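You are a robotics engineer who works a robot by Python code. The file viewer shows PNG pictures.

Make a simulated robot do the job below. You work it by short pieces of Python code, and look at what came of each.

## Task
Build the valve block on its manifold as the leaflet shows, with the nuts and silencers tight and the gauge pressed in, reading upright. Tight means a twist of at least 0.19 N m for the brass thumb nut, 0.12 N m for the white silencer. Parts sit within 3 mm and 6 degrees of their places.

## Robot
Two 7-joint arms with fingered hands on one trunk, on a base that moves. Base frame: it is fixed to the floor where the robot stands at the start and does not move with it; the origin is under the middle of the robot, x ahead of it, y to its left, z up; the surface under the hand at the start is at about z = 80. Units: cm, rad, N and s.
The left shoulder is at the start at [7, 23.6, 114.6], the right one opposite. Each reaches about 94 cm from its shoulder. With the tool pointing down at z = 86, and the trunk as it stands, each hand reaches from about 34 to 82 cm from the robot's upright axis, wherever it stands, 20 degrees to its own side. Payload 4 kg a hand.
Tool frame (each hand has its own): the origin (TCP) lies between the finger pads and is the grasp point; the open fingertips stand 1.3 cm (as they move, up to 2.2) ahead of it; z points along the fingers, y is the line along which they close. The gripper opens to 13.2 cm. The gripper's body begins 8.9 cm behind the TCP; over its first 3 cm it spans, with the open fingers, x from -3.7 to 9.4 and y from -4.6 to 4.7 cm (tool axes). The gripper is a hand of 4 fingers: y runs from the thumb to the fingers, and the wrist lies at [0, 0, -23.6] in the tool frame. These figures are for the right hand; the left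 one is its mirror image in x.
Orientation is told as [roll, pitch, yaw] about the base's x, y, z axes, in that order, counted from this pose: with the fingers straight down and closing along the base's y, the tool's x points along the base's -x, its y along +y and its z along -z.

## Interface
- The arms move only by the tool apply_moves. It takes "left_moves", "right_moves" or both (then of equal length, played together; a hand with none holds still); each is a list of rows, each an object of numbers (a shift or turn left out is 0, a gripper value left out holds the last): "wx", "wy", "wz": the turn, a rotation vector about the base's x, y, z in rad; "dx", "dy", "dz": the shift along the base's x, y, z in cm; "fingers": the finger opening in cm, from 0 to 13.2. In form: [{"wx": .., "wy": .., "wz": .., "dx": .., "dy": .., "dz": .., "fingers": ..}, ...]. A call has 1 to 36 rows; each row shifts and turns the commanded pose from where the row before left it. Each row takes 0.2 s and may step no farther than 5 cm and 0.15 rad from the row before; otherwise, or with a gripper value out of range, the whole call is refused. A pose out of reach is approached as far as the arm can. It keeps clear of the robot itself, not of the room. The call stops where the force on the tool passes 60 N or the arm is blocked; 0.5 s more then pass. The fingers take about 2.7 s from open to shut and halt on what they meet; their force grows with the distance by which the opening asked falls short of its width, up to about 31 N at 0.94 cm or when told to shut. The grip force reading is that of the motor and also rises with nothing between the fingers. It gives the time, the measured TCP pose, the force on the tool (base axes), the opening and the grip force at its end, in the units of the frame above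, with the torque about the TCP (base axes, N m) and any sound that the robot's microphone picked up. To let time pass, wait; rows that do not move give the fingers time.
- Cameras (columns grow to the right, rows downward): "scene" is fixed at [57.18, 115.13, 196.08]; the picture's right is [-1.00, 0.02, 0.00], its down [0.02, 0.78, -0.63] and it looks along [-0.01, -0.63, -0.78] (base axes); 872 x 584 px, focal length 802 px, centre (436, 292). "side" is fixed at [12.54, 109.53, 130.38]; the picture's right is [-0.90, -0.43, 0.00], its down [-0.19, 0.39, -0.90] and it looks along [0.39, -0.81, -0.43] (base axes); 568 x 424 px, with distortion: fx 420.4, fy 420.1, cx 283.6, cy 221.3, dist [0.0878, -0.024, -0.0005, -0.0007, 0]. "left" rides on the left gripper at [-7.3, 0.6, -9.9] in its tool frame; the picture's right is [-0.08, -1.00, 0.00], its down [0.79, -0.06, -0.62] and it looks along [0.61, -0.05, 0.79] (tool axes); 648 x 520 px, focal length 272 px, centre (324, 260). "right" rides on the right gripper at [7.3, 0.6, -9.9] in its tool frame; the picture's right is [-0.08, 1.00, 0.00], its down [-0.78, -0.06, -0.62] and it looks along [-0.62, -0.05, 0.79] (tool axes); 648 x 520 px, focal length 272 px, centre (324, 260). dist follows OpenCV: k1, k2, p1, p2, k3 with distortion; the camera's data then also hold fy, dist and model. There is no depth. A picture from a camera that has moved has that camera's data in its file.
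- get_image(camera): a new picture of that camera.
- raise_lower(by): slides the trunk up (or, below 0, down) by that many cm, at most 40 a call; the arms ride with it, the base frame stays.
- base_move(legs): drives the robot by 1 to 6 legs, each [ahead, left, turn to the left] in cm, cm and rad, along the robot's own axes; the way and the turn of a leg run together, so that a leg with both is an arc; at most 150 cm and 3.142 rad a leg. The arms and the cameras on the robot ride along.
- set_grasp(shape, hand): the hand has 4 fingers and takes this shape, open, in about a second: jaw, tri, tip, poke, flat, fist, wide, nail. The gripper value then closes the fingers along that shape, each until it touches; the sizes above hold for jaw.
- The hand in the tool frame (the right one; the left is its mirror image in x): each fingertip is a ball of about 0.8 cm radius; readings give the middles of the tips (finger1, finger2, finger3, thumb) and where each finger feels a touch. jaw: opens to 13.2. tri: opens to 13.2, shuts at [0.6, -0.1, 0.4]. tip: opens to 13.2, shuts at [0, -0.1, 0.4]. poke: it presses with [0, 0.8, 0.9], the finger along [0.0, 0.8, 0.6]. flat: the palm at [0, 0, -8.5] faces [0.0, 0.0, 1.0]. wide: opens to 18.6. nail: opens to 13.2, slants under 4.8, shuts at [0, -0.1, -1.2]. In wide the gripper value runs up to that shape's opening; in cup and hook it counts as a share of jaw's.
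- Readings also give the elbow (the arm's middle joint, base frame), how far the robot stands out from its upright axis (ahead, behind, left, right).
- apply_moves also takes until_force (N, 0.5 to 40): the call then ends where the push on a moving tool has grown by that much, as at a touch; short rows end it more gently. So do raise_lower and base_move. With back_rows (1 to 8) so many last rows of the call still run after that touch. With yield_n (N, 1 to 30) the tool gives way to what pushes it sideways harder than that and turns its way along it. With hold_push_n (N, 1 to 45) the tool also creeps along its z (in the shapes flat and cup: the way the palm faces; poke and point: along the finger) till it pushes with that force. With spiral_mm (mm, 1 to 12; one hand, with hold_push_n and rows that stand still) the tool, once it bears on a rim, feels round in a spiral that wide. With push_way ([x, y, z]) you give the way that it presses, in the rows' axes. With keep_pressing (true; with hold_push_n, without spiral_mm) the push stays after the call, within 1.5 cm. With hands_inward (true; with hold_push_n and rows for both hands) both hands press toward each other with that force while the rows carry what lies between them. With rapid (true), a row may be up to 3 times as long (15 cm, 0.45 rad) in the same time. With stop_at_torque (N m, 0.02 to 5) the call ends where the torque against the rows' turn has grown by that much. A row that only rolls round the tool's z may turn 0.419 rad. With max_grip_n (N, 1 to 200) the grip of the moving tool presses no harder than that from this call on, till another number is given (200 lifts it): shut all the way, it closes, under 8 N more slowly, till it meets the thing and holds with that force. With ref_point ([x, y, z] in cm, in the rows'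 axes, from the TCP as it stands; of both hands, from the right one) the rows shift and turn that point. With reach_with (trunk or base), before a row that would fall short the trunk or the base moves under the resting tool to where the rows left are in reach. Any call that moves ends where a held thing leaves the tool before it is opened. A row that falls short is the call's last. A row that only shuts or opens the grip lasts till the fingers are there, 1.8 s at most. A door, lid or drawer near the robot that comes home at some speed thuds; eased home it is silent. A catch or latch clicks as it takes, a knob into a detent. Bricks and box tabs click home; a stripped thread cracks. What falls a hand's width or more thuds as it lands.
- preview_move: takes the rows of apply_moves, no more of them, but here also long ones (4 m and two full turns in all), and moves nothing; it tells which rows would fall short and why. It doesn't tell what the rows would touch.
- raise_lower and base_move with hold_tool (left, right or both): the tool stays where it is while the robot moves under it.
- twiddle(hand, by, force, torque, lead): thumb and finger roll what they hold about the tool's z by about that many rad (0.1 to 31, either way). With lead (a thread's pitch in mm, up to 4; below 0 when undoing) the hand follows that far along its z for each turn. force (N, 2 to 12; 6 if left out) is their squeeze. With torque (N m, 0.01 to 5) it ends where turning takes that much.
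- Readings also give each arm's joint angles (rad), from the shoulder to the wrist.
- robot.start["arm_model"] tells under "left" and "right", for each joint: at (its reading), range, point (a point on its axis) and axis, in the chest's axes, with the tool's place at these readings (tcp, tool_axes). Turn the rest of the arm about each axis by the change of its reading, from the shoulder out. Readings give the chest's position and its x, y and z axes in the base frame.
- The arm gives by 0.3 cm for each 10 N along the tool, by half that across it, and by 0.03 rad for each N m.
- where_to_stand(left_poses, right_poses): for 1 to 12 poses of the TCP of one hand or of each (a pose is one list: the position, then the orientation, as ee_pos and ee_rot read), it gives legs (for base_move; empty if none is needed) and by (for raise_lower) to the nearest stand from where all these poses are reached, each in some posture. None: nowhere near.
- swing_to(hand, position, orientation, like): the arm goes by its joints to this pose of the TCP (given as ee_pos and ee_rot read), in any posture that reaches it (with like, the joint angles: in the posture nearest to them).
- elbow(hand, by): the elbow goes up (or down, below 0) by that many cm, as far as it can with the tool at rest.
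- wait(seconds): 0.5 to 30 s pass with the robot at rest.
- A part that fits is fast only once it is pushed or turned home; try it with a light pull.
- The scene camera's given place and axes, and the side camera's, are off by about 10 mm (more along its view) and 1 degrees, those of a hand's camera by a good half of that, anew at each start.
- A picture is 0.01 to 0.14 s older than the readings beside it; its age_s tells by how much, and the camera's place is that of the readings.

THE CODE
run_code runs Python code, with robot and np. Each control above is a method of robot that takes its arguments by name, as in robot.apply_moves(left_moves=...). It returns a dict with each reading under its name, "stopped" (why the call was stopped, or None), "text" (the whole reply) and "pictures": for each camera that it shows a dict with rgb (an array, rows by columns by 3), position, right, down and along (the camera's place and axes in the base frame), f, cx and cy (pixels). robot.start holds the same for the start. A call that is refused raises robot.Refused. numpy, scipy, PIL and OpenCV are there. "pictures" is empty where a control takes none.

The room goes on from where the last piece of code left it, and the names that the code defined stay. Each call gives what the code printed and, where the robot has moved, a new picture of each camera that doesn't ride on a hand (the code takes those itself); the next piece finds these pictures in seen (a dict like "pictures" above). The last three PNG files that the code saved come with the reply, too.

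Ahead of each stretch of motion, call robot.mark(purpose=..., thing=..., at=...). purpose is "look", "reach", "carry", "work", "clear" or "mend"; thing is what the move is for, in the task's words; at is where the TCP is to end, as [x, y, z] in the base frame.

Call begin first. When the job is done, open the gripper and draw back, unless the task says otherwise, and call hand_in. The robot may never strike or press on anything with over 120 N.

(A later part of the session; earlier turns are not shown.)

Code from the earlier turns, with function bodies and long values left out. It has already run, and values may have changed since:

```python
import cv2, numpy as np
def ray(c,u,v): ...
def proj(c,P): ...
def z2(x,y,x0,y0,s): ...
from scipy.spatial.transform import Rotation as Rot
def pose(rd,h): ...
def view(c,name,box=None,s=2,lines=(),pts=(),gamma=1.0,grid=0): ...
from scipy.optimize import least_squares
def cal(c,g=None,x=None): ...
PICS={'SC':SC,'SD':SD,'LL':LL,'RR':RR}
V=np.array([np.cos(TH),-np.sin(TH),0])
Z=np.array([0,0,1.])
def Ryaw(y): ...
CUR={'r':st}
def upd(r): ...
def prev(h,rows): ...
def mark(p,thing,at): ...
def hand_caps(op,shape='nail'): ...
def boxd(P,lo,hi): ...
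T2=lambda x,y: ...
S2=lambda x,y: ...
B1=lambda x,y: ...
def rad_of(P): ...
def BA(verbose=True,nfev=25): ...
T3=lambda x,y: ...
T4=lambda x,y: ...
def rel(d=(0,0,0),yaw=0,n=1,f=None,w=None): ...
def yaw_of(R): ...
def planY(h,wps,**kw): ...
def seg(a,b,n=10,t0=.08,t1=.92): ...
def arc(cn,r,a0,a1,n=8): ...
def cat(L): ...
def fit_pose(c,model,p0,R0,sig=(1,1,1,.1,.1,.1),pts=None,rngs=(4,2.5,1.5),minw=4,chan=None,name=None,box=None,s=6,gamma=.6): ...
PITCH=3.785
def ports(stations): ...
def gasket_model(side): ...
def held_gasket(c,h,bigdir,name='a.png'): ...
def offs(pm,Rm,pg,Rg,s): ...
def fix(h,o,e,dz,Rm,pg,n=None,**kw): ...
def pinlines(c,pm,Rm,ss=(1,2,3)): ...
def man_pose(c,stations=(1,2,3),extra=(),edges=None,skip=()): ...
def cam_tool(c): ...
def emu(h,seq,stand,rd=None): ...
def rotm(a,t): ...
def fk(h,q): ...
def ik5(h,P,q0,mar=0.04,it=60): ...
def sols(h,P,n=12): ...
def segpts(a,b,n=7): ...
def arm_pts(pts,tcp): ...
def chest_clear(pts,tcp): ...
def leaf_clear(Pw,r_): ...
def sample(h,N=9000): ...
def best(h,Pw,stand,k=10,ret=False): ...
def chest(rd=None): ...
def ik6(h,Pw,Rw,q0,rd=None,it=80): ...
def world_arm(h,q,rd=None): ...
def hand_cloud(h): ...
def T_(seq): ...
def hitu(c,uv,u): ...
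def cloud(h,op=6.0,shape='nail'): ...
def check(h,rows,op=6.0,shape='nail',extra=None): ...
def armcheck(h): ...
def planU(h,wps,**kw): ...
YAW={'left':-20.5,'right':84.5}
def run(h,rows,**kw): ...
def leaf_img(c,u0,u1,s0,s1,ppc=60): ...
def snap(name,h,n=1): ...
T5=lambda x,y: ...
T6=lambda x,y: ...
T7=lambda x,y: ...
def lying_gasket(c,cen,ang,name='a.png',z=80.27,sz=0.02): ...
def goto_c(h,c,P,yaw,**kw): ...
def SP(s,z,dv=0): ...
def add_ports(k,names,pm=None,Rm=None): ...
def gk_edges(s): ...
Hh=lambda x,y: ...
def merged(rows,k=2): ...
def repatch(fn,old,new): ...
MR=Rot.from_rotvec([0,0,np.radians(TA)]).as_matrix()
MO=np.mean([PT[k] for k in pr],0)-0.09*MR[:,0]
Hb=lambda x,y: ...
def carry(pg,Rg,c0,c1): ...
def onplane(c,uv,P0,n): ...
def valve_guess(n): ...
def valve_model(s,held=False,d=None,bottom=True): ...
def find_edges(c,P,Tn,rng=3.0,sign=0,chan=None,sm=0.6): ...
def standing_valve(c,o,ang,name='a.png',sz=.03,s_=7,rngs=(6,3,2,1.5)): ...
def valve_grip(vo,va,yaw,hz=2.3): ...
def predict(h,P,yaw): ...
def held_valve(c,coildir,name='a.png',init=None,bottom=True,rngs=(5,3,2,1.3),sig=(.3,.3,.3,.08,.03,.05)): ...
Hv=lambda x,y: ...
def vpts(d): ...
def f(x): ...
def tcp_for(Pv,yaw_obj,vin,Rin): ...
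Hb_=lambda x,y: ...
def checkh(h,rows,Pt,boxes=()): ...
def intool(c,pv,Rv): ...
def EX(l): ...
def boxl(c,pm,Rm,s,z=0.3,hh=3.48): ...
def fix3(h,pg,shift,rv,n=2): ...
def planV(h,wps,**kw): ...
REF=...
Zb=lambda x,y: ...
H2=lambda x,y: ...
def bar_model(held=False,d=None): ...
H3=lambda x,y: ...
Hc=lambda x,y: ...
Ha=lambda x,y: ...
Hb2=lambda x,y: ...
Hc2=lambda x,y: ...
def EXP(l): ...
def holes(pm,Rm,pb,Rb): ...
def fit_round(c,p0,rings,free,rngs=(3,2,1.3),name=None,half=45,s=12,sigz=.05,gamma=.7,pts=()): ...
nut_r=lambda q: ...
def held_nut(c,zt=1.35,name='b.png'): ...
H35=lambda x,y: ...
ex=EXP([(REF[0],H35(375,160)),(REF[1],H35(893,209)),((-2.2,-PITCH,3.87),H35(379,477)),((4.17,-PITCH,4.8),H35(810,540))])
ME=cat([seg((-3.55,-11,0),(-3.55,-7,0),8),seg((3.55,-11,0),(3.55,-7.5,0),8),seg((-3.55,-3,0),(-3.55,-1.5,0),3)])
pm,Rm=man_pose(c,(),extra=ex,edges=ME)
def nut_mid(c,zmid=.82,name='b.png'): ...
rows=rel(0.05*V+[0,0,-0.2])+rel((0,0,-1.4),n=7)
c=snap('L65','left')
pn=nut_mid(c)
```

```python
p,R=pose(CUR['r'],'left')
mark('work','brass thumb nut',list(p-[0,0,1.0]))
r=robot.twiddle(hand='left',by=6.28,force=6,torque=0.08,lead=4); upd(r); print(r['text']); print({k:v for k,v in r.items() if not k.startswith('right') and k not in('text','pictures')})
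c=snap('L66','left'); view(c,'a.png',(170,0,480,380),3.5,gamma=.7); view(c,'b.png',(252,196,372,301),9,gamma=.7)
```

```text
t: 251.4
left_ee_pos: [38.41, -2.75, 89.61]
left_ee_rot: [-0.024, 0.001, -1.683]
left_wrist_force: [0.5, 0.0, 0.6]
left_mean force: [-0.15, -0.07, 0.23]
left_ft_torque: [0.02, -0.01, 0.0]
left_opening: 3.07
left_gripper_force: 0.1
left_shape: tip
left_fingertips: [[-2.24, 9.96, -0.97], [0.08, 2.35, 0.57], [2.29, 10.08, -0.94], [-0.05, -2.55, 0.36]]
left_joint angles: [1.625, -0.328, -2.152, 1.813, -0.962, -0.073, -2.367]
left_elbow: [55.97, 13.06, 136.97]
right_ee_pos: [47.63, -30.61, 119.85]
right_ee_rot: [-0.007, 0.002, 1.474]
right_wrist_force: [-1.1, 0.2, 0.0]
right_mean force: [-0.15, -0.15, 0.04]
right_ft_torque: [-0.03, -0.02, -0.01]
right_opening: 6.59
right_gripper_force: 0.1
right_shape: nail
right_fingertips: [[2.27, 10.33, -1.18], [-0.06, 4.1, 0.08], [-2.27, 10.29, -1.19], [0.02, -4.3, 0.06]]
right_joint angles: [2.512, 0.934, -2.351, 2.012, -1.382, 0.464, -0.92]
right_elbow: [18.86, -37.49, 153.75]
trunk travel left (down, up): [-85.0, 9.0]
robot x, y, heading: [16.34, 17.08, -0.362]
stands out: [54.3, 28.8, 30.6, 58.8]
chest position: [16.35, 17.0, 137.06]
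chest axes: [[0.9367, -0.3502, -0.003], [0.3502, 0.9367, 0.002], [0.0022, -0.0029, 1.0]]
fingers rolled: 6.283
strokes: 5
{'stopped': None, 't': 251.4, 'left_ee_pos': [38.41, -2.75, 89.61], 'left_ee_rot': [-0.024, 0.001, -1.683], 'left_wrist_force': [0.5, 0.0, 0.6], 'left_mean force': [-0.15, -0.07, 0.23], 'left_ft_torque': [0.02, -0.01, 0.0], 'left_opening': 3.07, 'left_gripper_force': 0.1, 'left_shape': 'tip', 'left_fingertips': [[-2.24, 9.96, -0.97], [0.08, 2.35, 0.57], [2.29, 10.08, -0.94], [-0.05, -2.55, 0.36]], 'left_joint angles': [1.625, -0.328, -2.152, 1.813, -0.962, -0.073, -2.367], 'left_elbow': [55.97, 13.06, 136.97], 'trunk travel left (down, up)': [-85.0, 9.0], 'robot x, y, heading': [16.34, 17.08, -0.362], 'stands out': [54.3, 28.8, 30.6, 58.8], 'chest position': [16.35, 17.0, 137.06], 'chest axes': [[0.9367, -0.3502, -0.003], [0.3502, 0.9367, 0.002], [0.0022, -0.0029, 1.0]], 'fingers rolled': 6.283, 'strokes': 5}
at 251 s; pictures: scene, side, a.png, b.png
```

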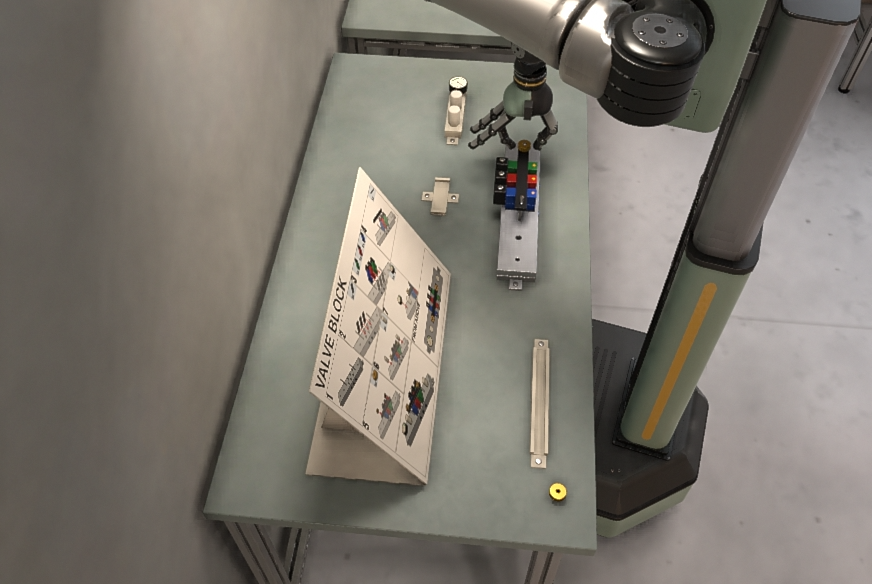

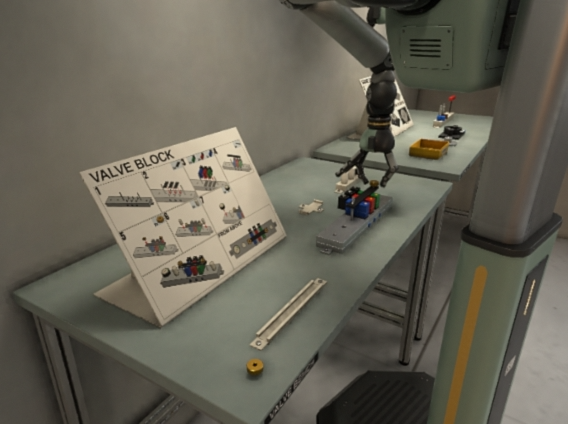

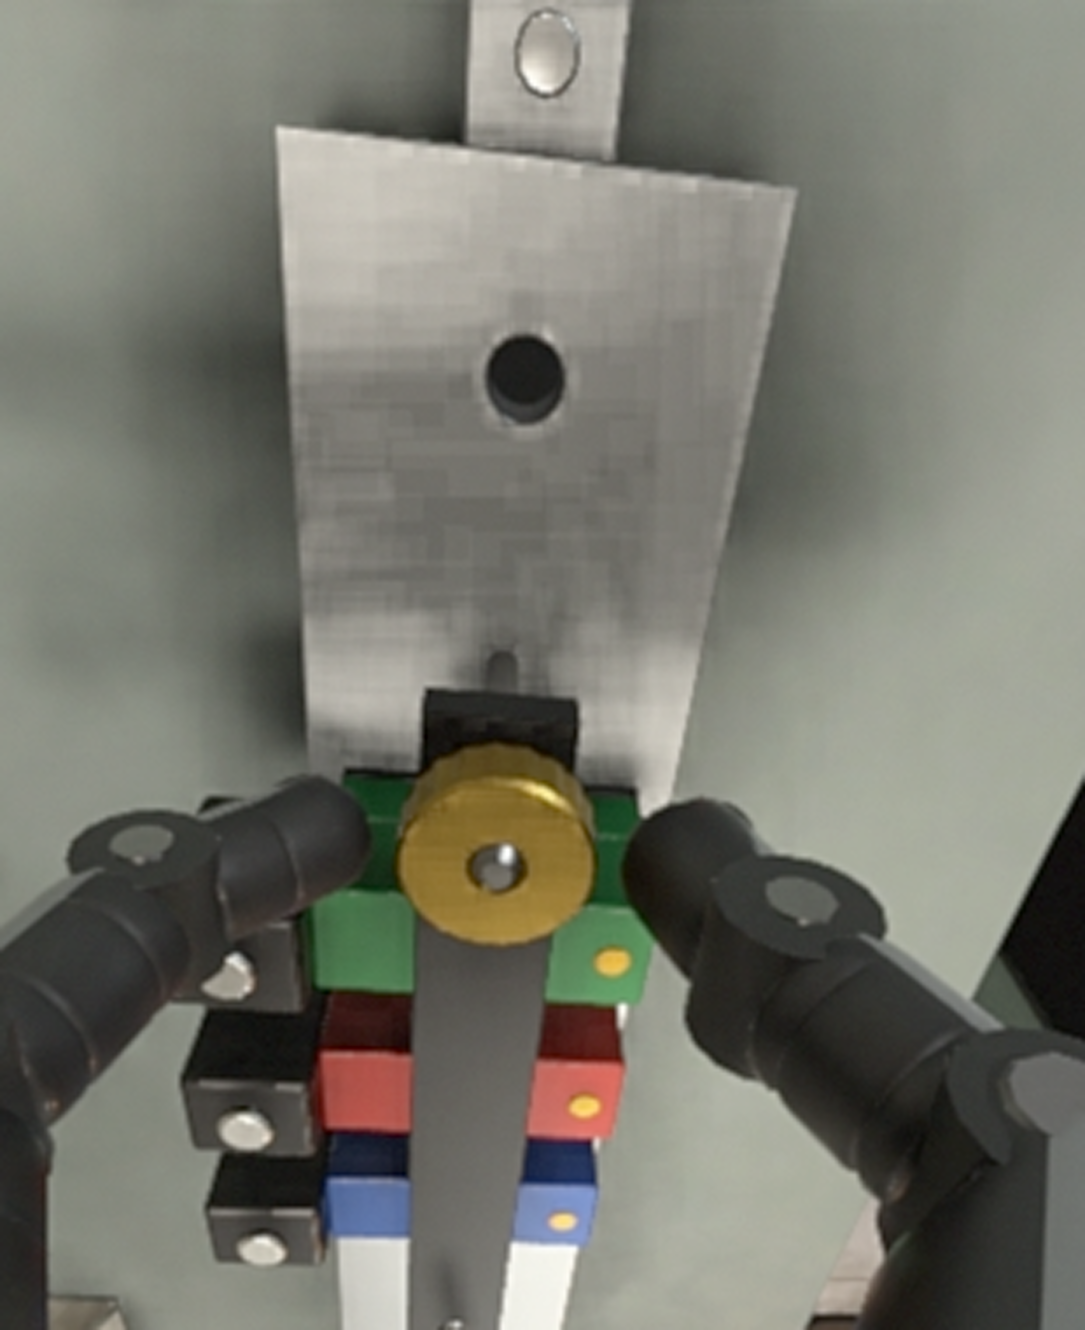

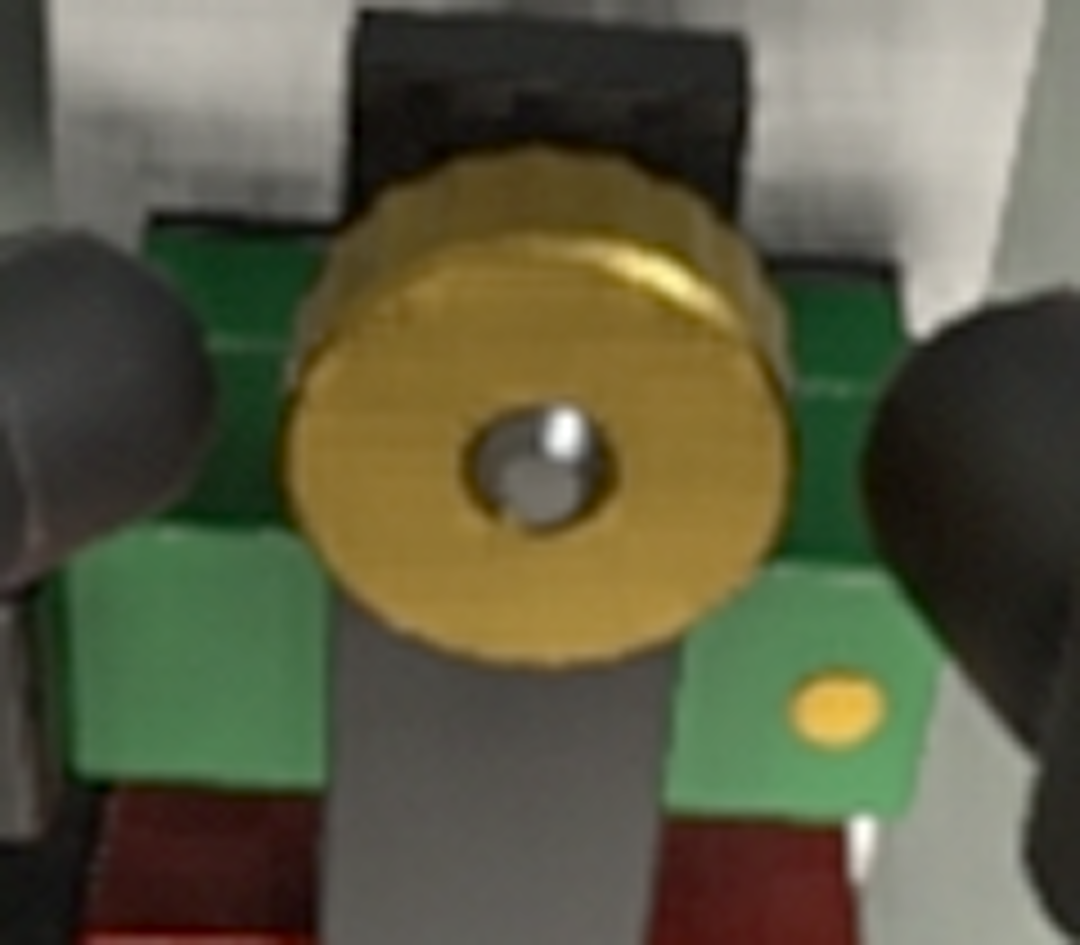

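```python
YAW['left']=-96.4
ex=EXP([((0,-11.75,0),H35(526,378)),((3.55,-14.15,0),H35(277,127)),((-3.55,-14.15,0),H35(798,190)),((-2.2,-PITCH,3.87),H35(612,962)),(REF[0],H35(584,1106)),(REF[2],H35(562,1222)),(REF[1],H35(246,1129)),(REF[3],H35(262,1249)),((0,-7.19,6.5),z2(540,487,252,196,9))])
pm,Rm=man_pose(c,(),extra=ex)
for P,px in ex: print(P,proj(c,pm+Rm@P)-px)
def onaxis(c,px,P0,ax=Z):
    d=ray(c,*px); A=np.stack([ax,-d],1); t=np.linalg.lstsq(A,c['position']-P0,rcond=None)[0]; return t[0],np.linalg.norm(P0+ax*t[0]-c['position']-d*t[1])
S2=pm+Rm@np.array([0,-7.19,0])
print('nut top',onaxis(c,z2(541,466,252,196,9),S2))
L=[proj(c,pm+np.array([(-1.08,-8.55,z),(1.08,-8.55,z),(1.08,4,z),(-1.08,4,z),(-1.08,-8.55,z)])@Rm.T) for z in(3.78,4.38)]+[proj(c,pm+arc((0,-7.19,z_),1.3,0,360,40)[0]@Rm.T) for z_ in(5.2,6.2)]
view(c,'a.png',(262,175,362,325),9,gamma=.5,lines=L)
cr=snap('R13','right'); q=proj(cr,S2+[0,0,5]); print(q); view(cr,'b.png',(q[0]-40,q[1]-35,q[0]+40,q[1]+45),12,gamma=.7)
view(seen['side'],'c.png',(345,170,405,220),16,gamma=.6)
```

```text
manifold fit 9 rms 5.77 shift [ 0.07 -0.43  0.16] rot deg [-0.1  -0.04 -0.31]
[  0.   -11.75   0.  ] [ 0.14 -1.07]
[  3.55 -14.15   0.  ] [-0.97  2.91]
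[ -3.55 -14.15   0.  ] [0.91 4.1 ]
[-2.2  -3.79  3.87] [ 0.59 -1.28]
[-2.2  -0.05  3.87] [ 0.47 -0.52]
[-2.2   3.79  3.87] [ 0.33 -0.14]
[4.18 0.05 4.81] [-2.11 -0.03]
[4.16 3.88 4.81] [-1.41  0.21]
[ 0.   -7.19  6.5 ] [-0.31  0.05]
nut top (np.float64(6.3342917228702955), np.float64(0.01915538030225322))
[392.68 260.66]
at 251 s; pictures: a.png, b.png, c.png
```

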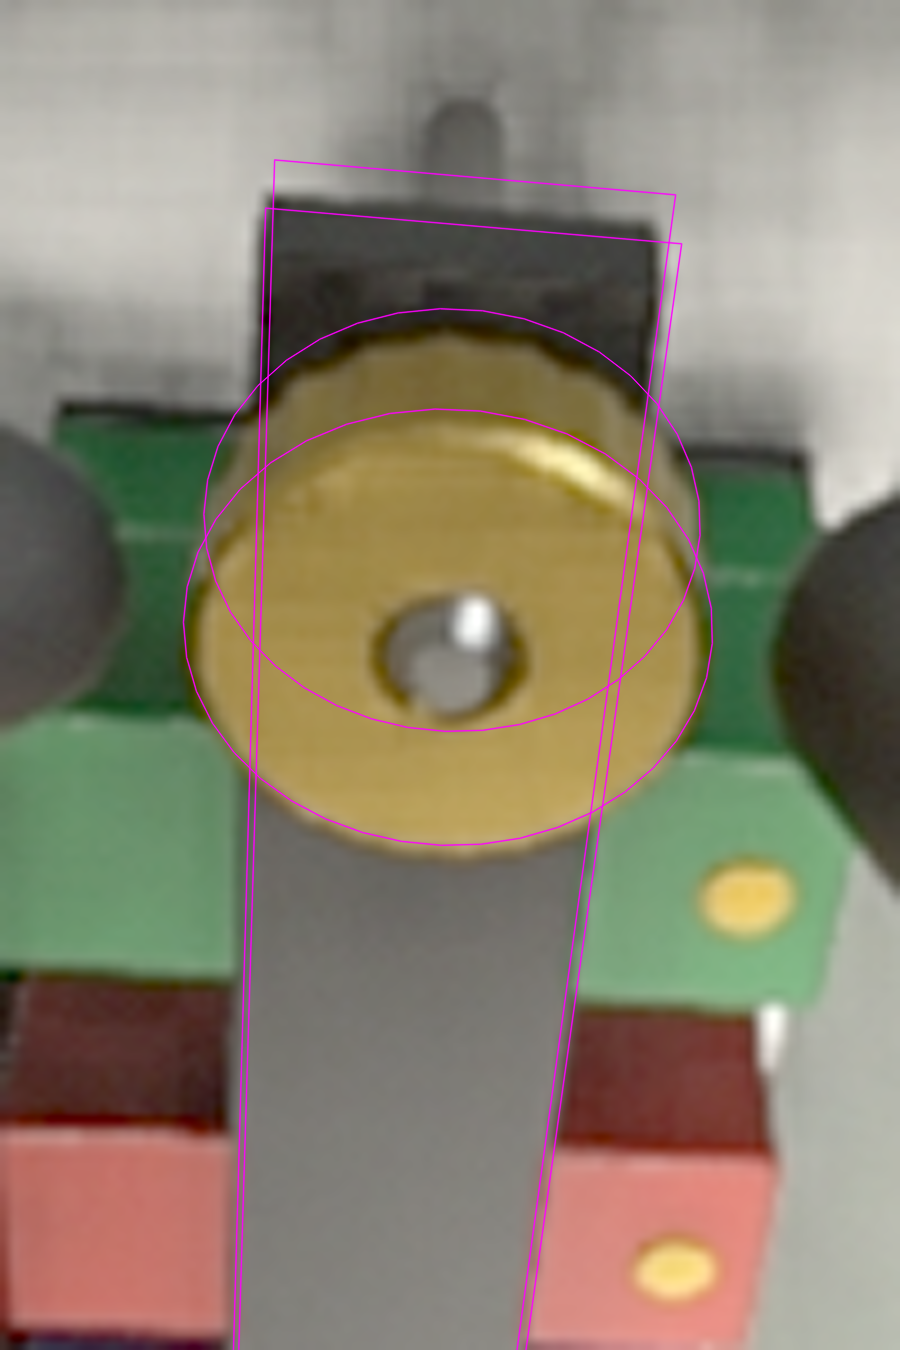

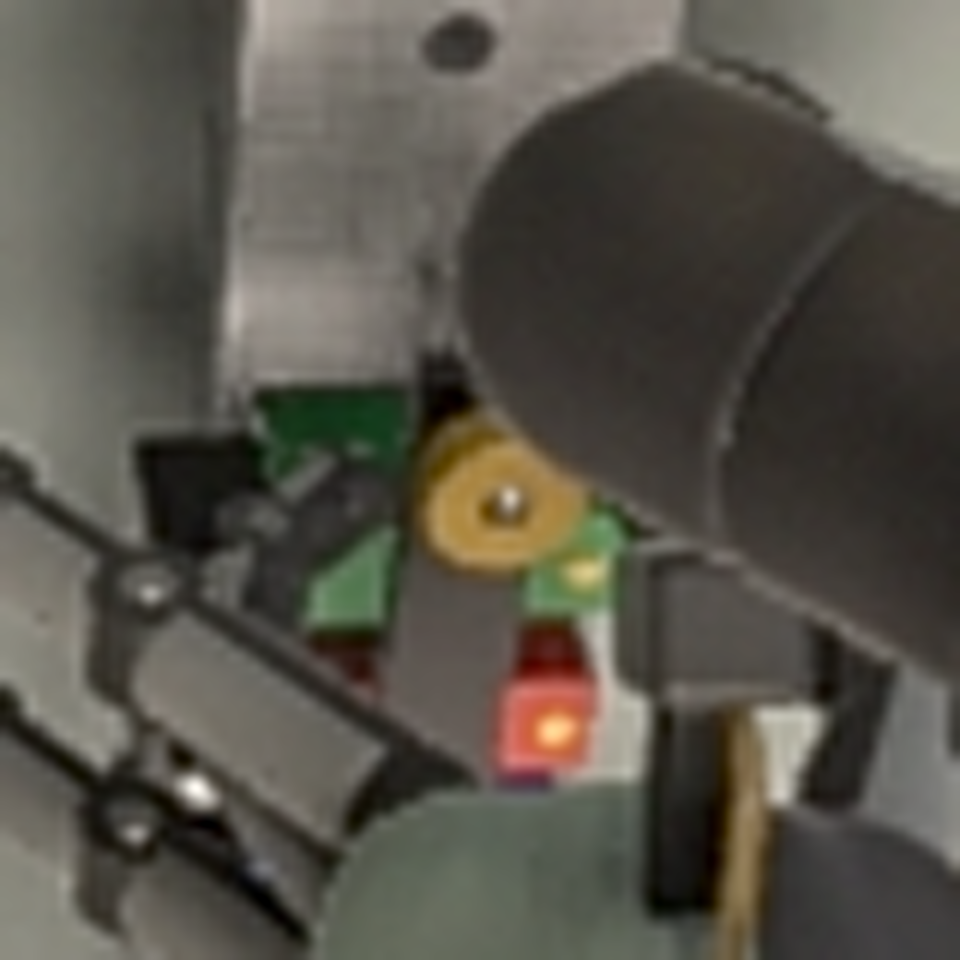

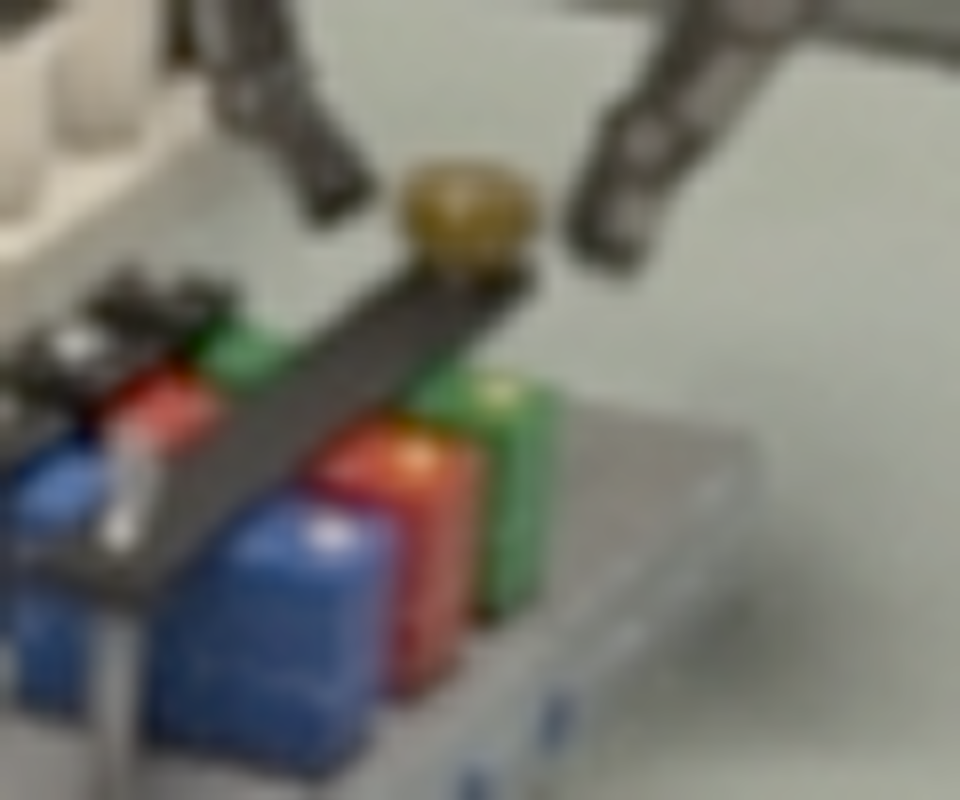

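```python
def roll(h,deg,n=None):
    """rows that only roll round the tool's z; deg>0 is clockwise seen from above"""
    p,R=pose(CUR['r'],h); n=n or int(np.ceil(abs(np.radians(deg))/0.41)); return rel(n=n,w=R[:,2]*np.radians(deg))
S2w=MO+MR@np.array([0.04,-7.19-.145,0]); S1w=MO+MR@np.array([0.04,7.19-.145,0])
p1,_=pose(c['rd'],'left'); p2,R2=pose(CUR['r'],'left'); pp=(p1+p2)/2; print(p1,p2,S2w)
w=Rot.from_matrix(Ryaw(-90)@R2.T).as_rotvec()
rows=rel(np.array([S2w[0],S2w[1],89.3])-pp,w=w,f=3.5)+rel(n=13,yaw=295)
try:
    t=prev('left',rows)
    r=run('left',rows); print(r['left_fingertips'])
    c=snap('L67','left'); view(c,'a.png',(170,60,480,380),3.5,gamma=.7)
except robot.Refused as e_: print('refused',e_)
```

```text
[38.37 -3.12 89.5 ] [38.41 -2.75 89.61] [38.38 -2.91 82.98]
14 rows: every row is in reach
left fingertips at the last pose, as now bent (base frame): [[40.5, -12.9, 90.3], [39.4, -5.0, 88.7], [44.8, -11.0, 90.2], [37.3, -0.5, 88.9]]
stopped: None t 255.5 | ee_pos=[38.71, -2.89, 89.1] ee_rot=[-0.005, 0.002, -2.709] wrist_force=[-0.4, 0.2, 1.0] ft_torque=[0.02, 0.01, 0.02] opening=3.55 gripper_force=0.1 joint angles=[1.337, -0.202, -1.93, 1.747, -1.307, -0.279, 2.747] elbow=[57.71, 16.36, 128.46]
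  > left_touch: [-, -, -, [0.42, -3.05, 1.4]]
  > left joints allow a turn about the tool's z of: [5.934, -0.175]
[[-2.24, 9.96, -0.97], [0.03, 2.64, 0.54], [2.29, 10.08, -0.94], [0.0, -2.68, 0.27]]
at 255 s; pictures: scene, side, a.png
```

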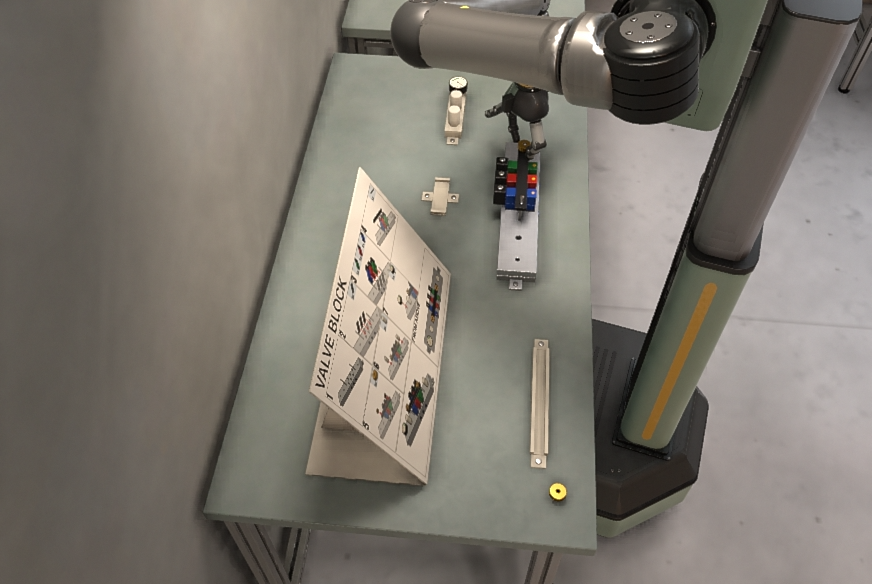

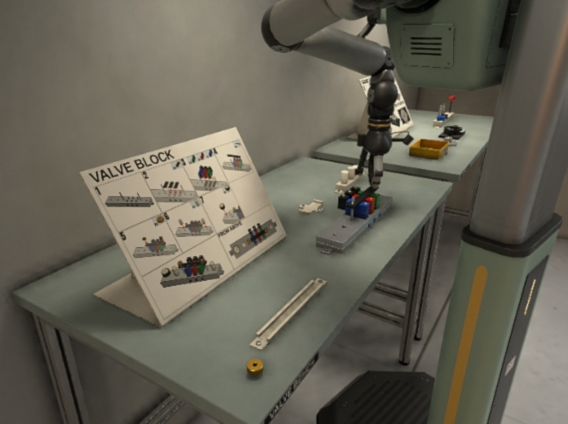

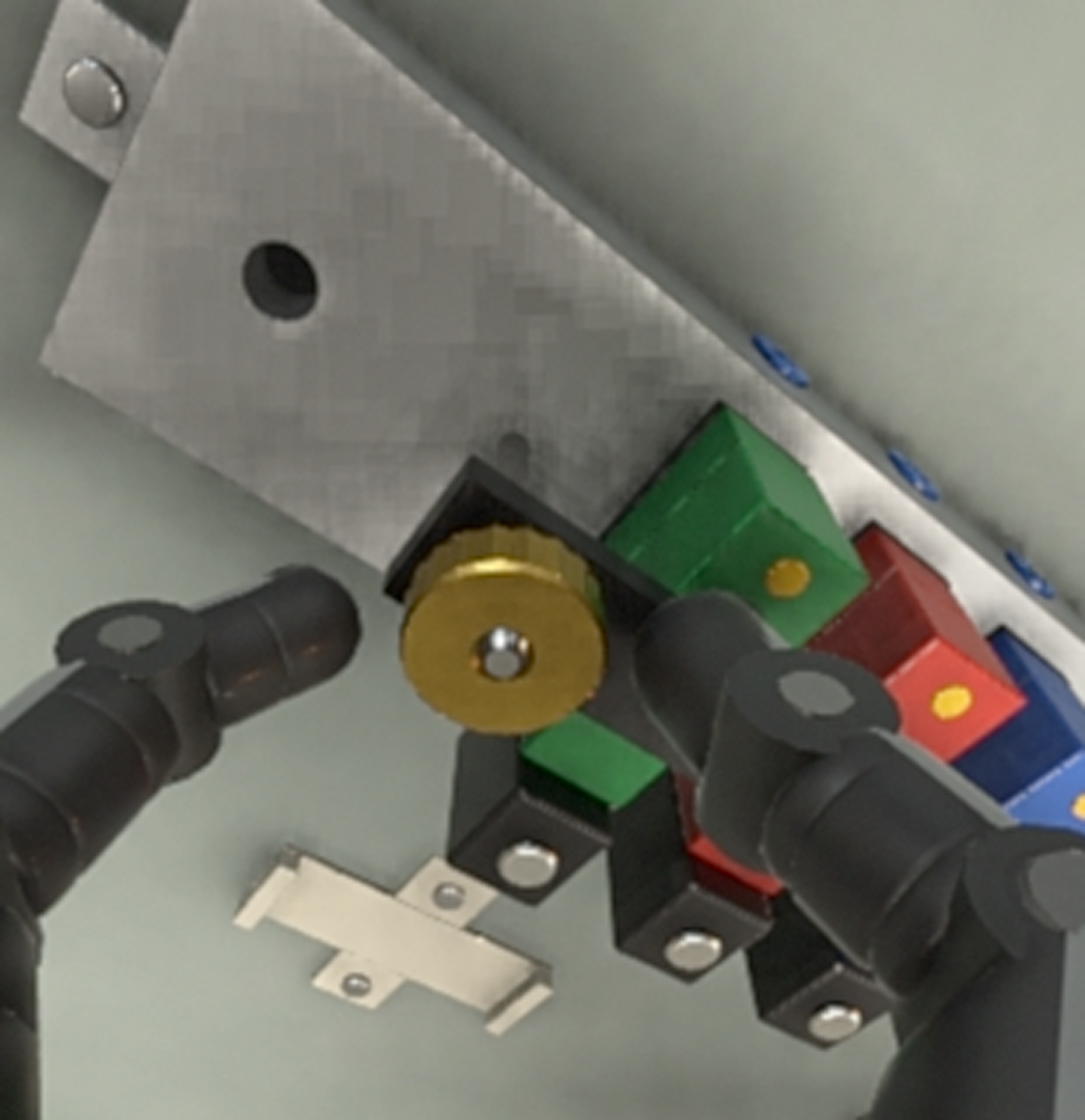

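```python
YAW['left']=204.8
view(c,'a.png',(265,170,385,290),10,gamma=.45)
c66=cal(PICS['L66']); view(c66,'b.png',(270,175,355,250),14,gamma=.4)
view(seen['side'],'c.png',(345,170,405,220),16,gamma=.6)
print(pose(c['rd'],'left')[0])
```

```text
[38.64 -2.88 89.2 ]
at 255 s; pictures: a.png, b.png, c.png
```

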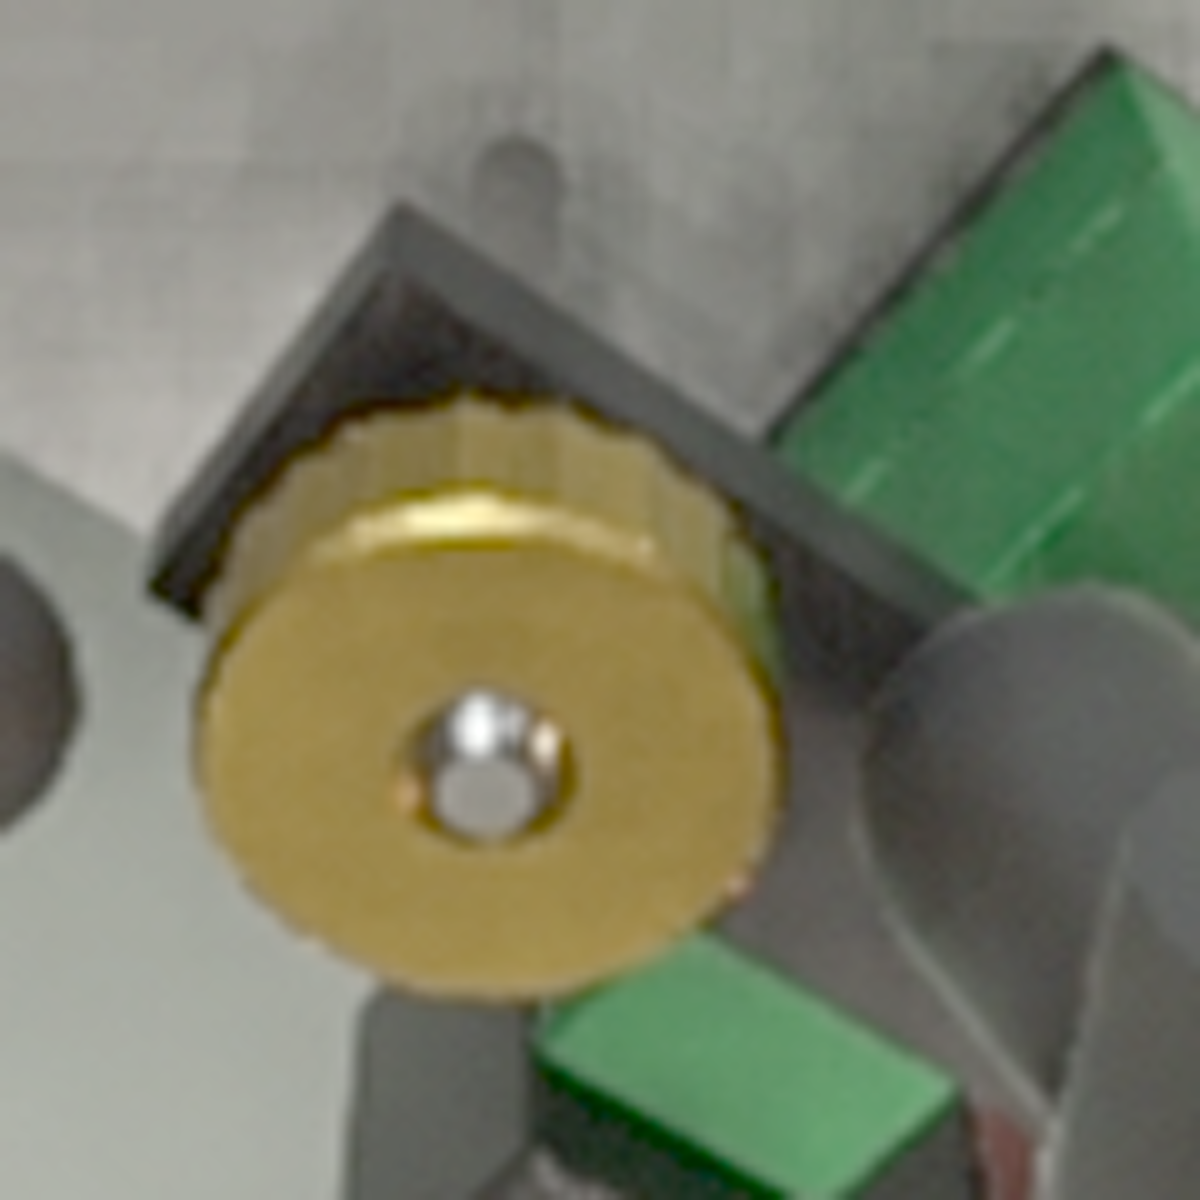

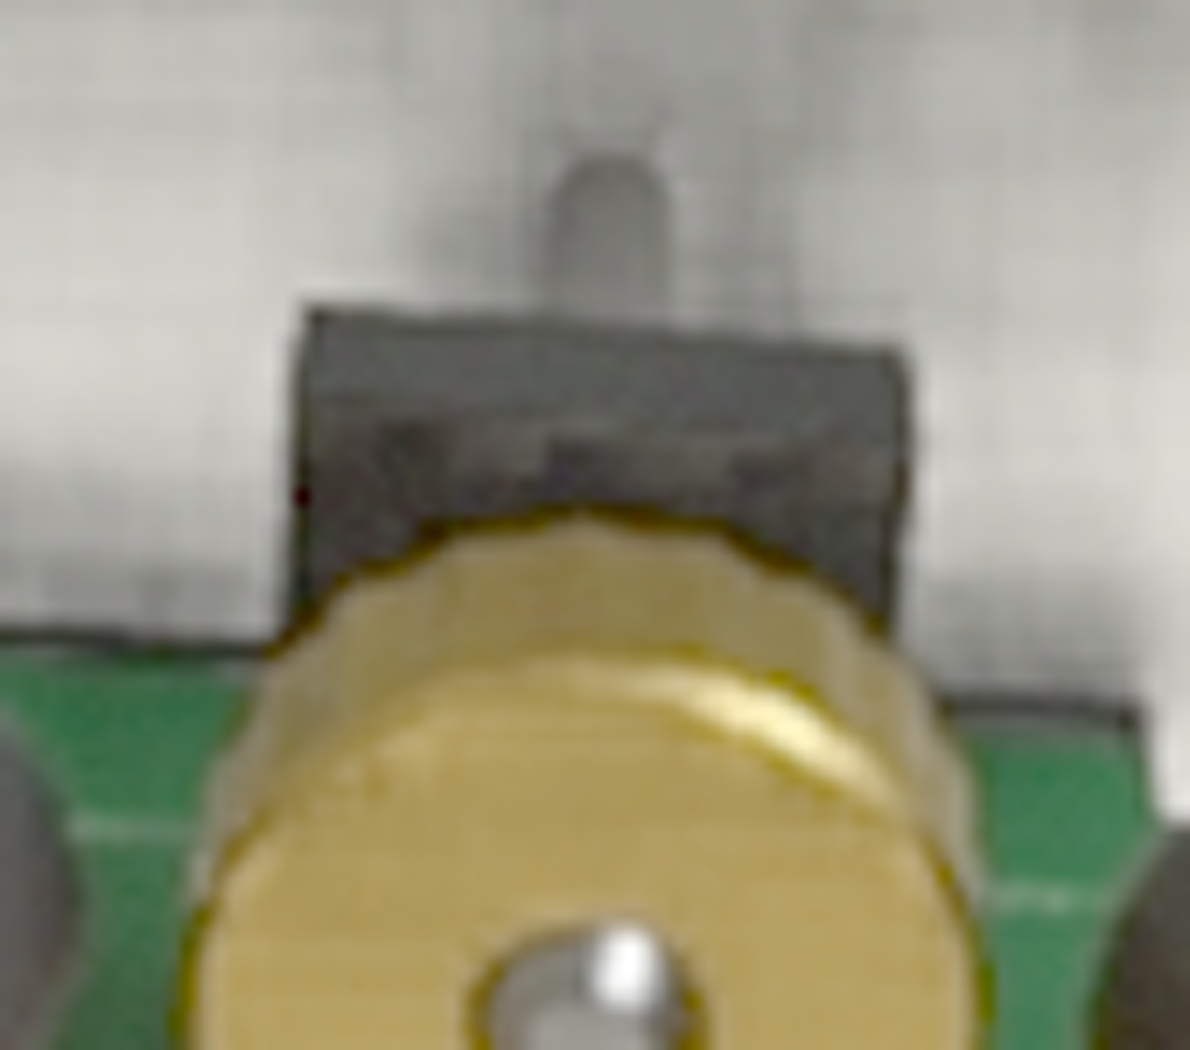

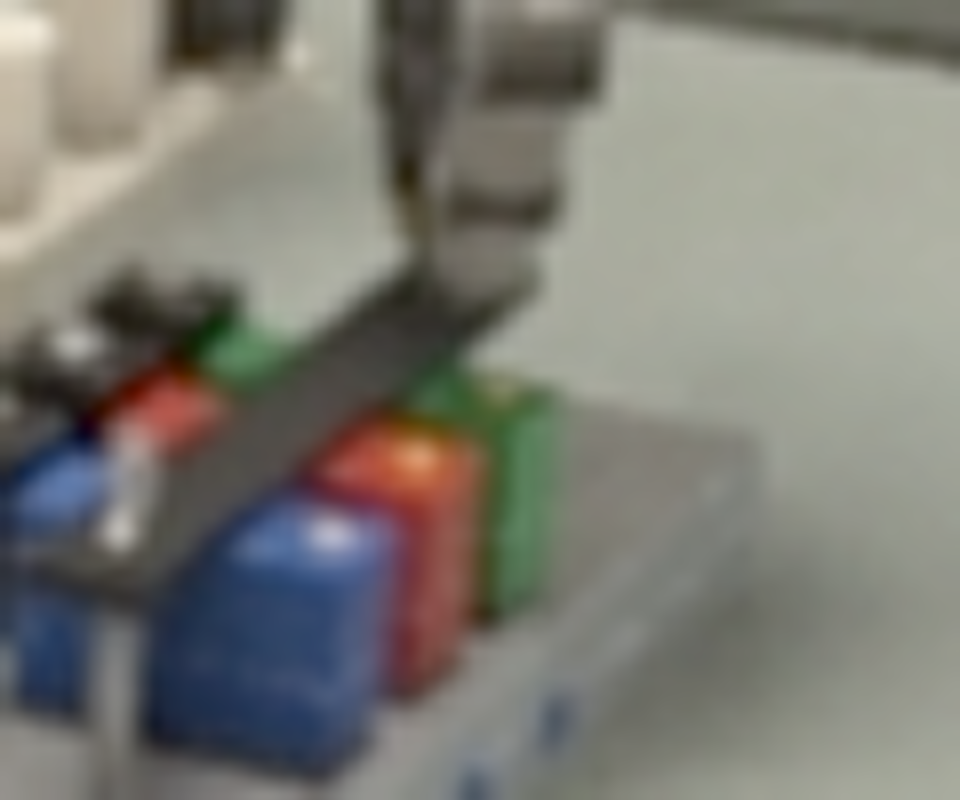

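```python
def bundle(obs,sp=.08,sr=.003):
    names=list(obs); cams={k:cal(PICS[k]) for k in names}; pn=sorted({n for k in names for n in obs[k]}); pn=[n for n in pn if sum(n in obs[k] for k in names)>1]
    def mv(c,x):
        o=dict(c); Rr=Rot.from_rotvec(x[3:]).as_matrix(); o['position']=np.array(c['position'])+x[:3]
        for k in('right','down','along'): o[k]=Rr@np.array(c[k])
        return o
    def t0(n):
        A=np.zeros((3,3));b=np.zeros(3)
        for k in names:
            if n in obs[k]: d=ray(cams[k],*obs[k][n]); d/=np.linalg.norm(d); Pm=np.eye(3)-np.outer(d,d); A+=Pm; b+=Pm@cams[k]['position']
        return np.linalg.solve(A,b)
    x0=np.r_[np.zeros(6*len(names)),np.concatenate([t0(n) for n in pn])]
    def f(x):
        P=x[6*len(names):].reshape(-1,3); r=[]
        for i,k in enumerate(names):
            cc=mv(cams[k],x[6*i:6*i+6]); r+=list(x[6*i:6*i+3]/sp)+list(x[6*i+3:6*i+6]/sr)
            for j,n in enumerate(pn):
                if n in obs[k]: r+=list((proj(cc,P[j])-obs[k][n])/.4)
        return np.array(r)
    so=least_squares(f,x0,loss='soft_l1'); P=so.x[6*len(names):].reshape(-1,3); print('rms',np.sqrt(np.mean(so.fun**2)))
    return dict(zip(pn,P)),{k:mv(cams[k],so.x[6*i:6*i+6]) for i,k in enumerate(names)}
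H67=lambda x,y:z2(x,y,170,60,3.5); Z67=lambda x,y:z2(x,y,265,170,10); Z66=lambda x,y:z2(x,y,270,175,14); N9=lambda x,y:z2(x,y,252,196,9)
obs={'L66':dict(sil=H35(526,378),cp=H35(277,127),tab=H35(548,52),gy=H35(612,962),ry=H35(584,1106),rc=H35(246,1129),bc=H35(262,1249),st=N9(540,487),nut=N9(541,466),b1=Z66(905,347),b2=Z66(302,303),t1=Z66(912,450),t2=Z66(294,405)),
 'L67':dict(sil=H67(280,280),cp=H67(40,362),tab=H67(95,93),gy=H67(787,578),ry=H67(952,702),gc=H67(527,866),rc=H67(692,951),bc=H67(833,1022),st=Z67(486,797),nut=Z67(488,770),b1=Z67(403,200),t1=Z67(398,262),b2=Z67(155,530),t2=Z67(147,595)),
 'L65':dict(ry=H35(343,134),rc=H35(989,196),gy=H35(353,516),gc=H35(870,592),st=H35(497,869))}
PP,CC=bundle(obs)
for n,P in PP.items(): print(n,P,MR.T@(P-PP['sil'])+[0,-11.75,0])
```

```text
rms 0.37670605850515004
b1 [37.27 -4.08 86.79] [-0.98 -8.39  4.05]
b2 [39.37 -4.39 86.96] [ 1.14 -8.44  4.23]
bc [43.89  7.44 87.88] [4.16 3.86 5.14]
cp [ 41.05 -10.6   82.78] [  3.58 -14.4    0.04]
gc [43.   -0.05 87.82] [ 4.2  -3.68  5.08]
gy [36.66  0.76 86.89] [-2.18 -3.66  4.15]
nut [38.4  -2.92 89.24] [ 0.   -7.1   6.51]
rc [43.46  3.75 87.82] [4.2  0.15 5.08]
ry [37.15  4.47 86.91] [-2.16  0.08  4.17]
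sil [37.83 -7.53 82.74] [  0.   -11.75   0.  ]
st [38.41 -2.92 89.43] [ 0.   -7.1   6.69]
t1 [37.27 -4.05 87.5 ] [-0.99 -8.36  4.76]
t2 [39.34 -4.35 87.63] [ 1.1 -8.4  4.9]
tab [ 37.35 -11.43  80.46] [  0.01 -15.68  -2.28]
at 255 s; pictures: none, as the robot has not moved
```

```python
r=run('left',rel((-0.18,0,0.22))+rel(f=2.0),max_grip_n=8); print(r['left_fingertips'])
try:
    r=run('left',rel(n=8,yaw=-180),hold_push_n=2,stop_at_torque=0.1); print(r['left_fingertips'])
except robot.Refused as e_: print('refused',e_)
c=snap('L68','left'); view(c,'a.png',(170,60,480,380),3.5,gamma=.7); view(c,'b.png',(252,196,372,301),9,gamma=.7)
```

```text
stopped: None t 257.0 | ee_pos=[38.63, -2.77, 89.35] ee_rot=[-0.003, 0.004, -2.709] wrist_force=[2.0, -1.0, 1.1] ft_torque=[-0.02, -0.03, 0.0] opening=2.31 gripper_force=7.5 joint angles=[1.339, -0.206, -1.927, 1.752, -1.312, -0.279, 2.756] elbow=[57.7, 16.49, 128.75]
  > left_touch: [-, [-0.1, 1.15, 0.43], -, [-0.04, -1.34, 0.24]]
  > left joints allow a turn about the tool's z of: [5.934, -0.175]
[[-2.3, 8.9, -0.15], [-0.06, 1.75, 0.5], [2.36, 9.06, -0.37], [-0.07, -2.04, 0.35]]
stopped: None t 259.4 | ee_pos=[38.14, -2.75, 89.28] ee_rot=[0.001, 0.004, 0.428] wrist_force=[-4.0, -1.8, 0.9] ft_torque=[0.0, -0.03, 0.03] opening=2.26 gripper_force=7.1 joint angles=[1.676, -0.384, -2.21, 1.82, -0.887, -0.063, -0.206] elbow=[54.58, 11.8, 138.57]
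  > left_touch: [-, [-0.1, 1.05, 0.52], -, [0.12, -1.43, 0.34]]
  > left joints allow a turn about the tool's z of: [2.793, -3.316]
[[-2.3, 8.44, 0.11], [-0.06, 1.75, 0.5], [2.32, 7.85, 0.36], [-0.07, -2.04, 0.35]]
at 259 s; pictures: scene, side, a.png, b.png
```

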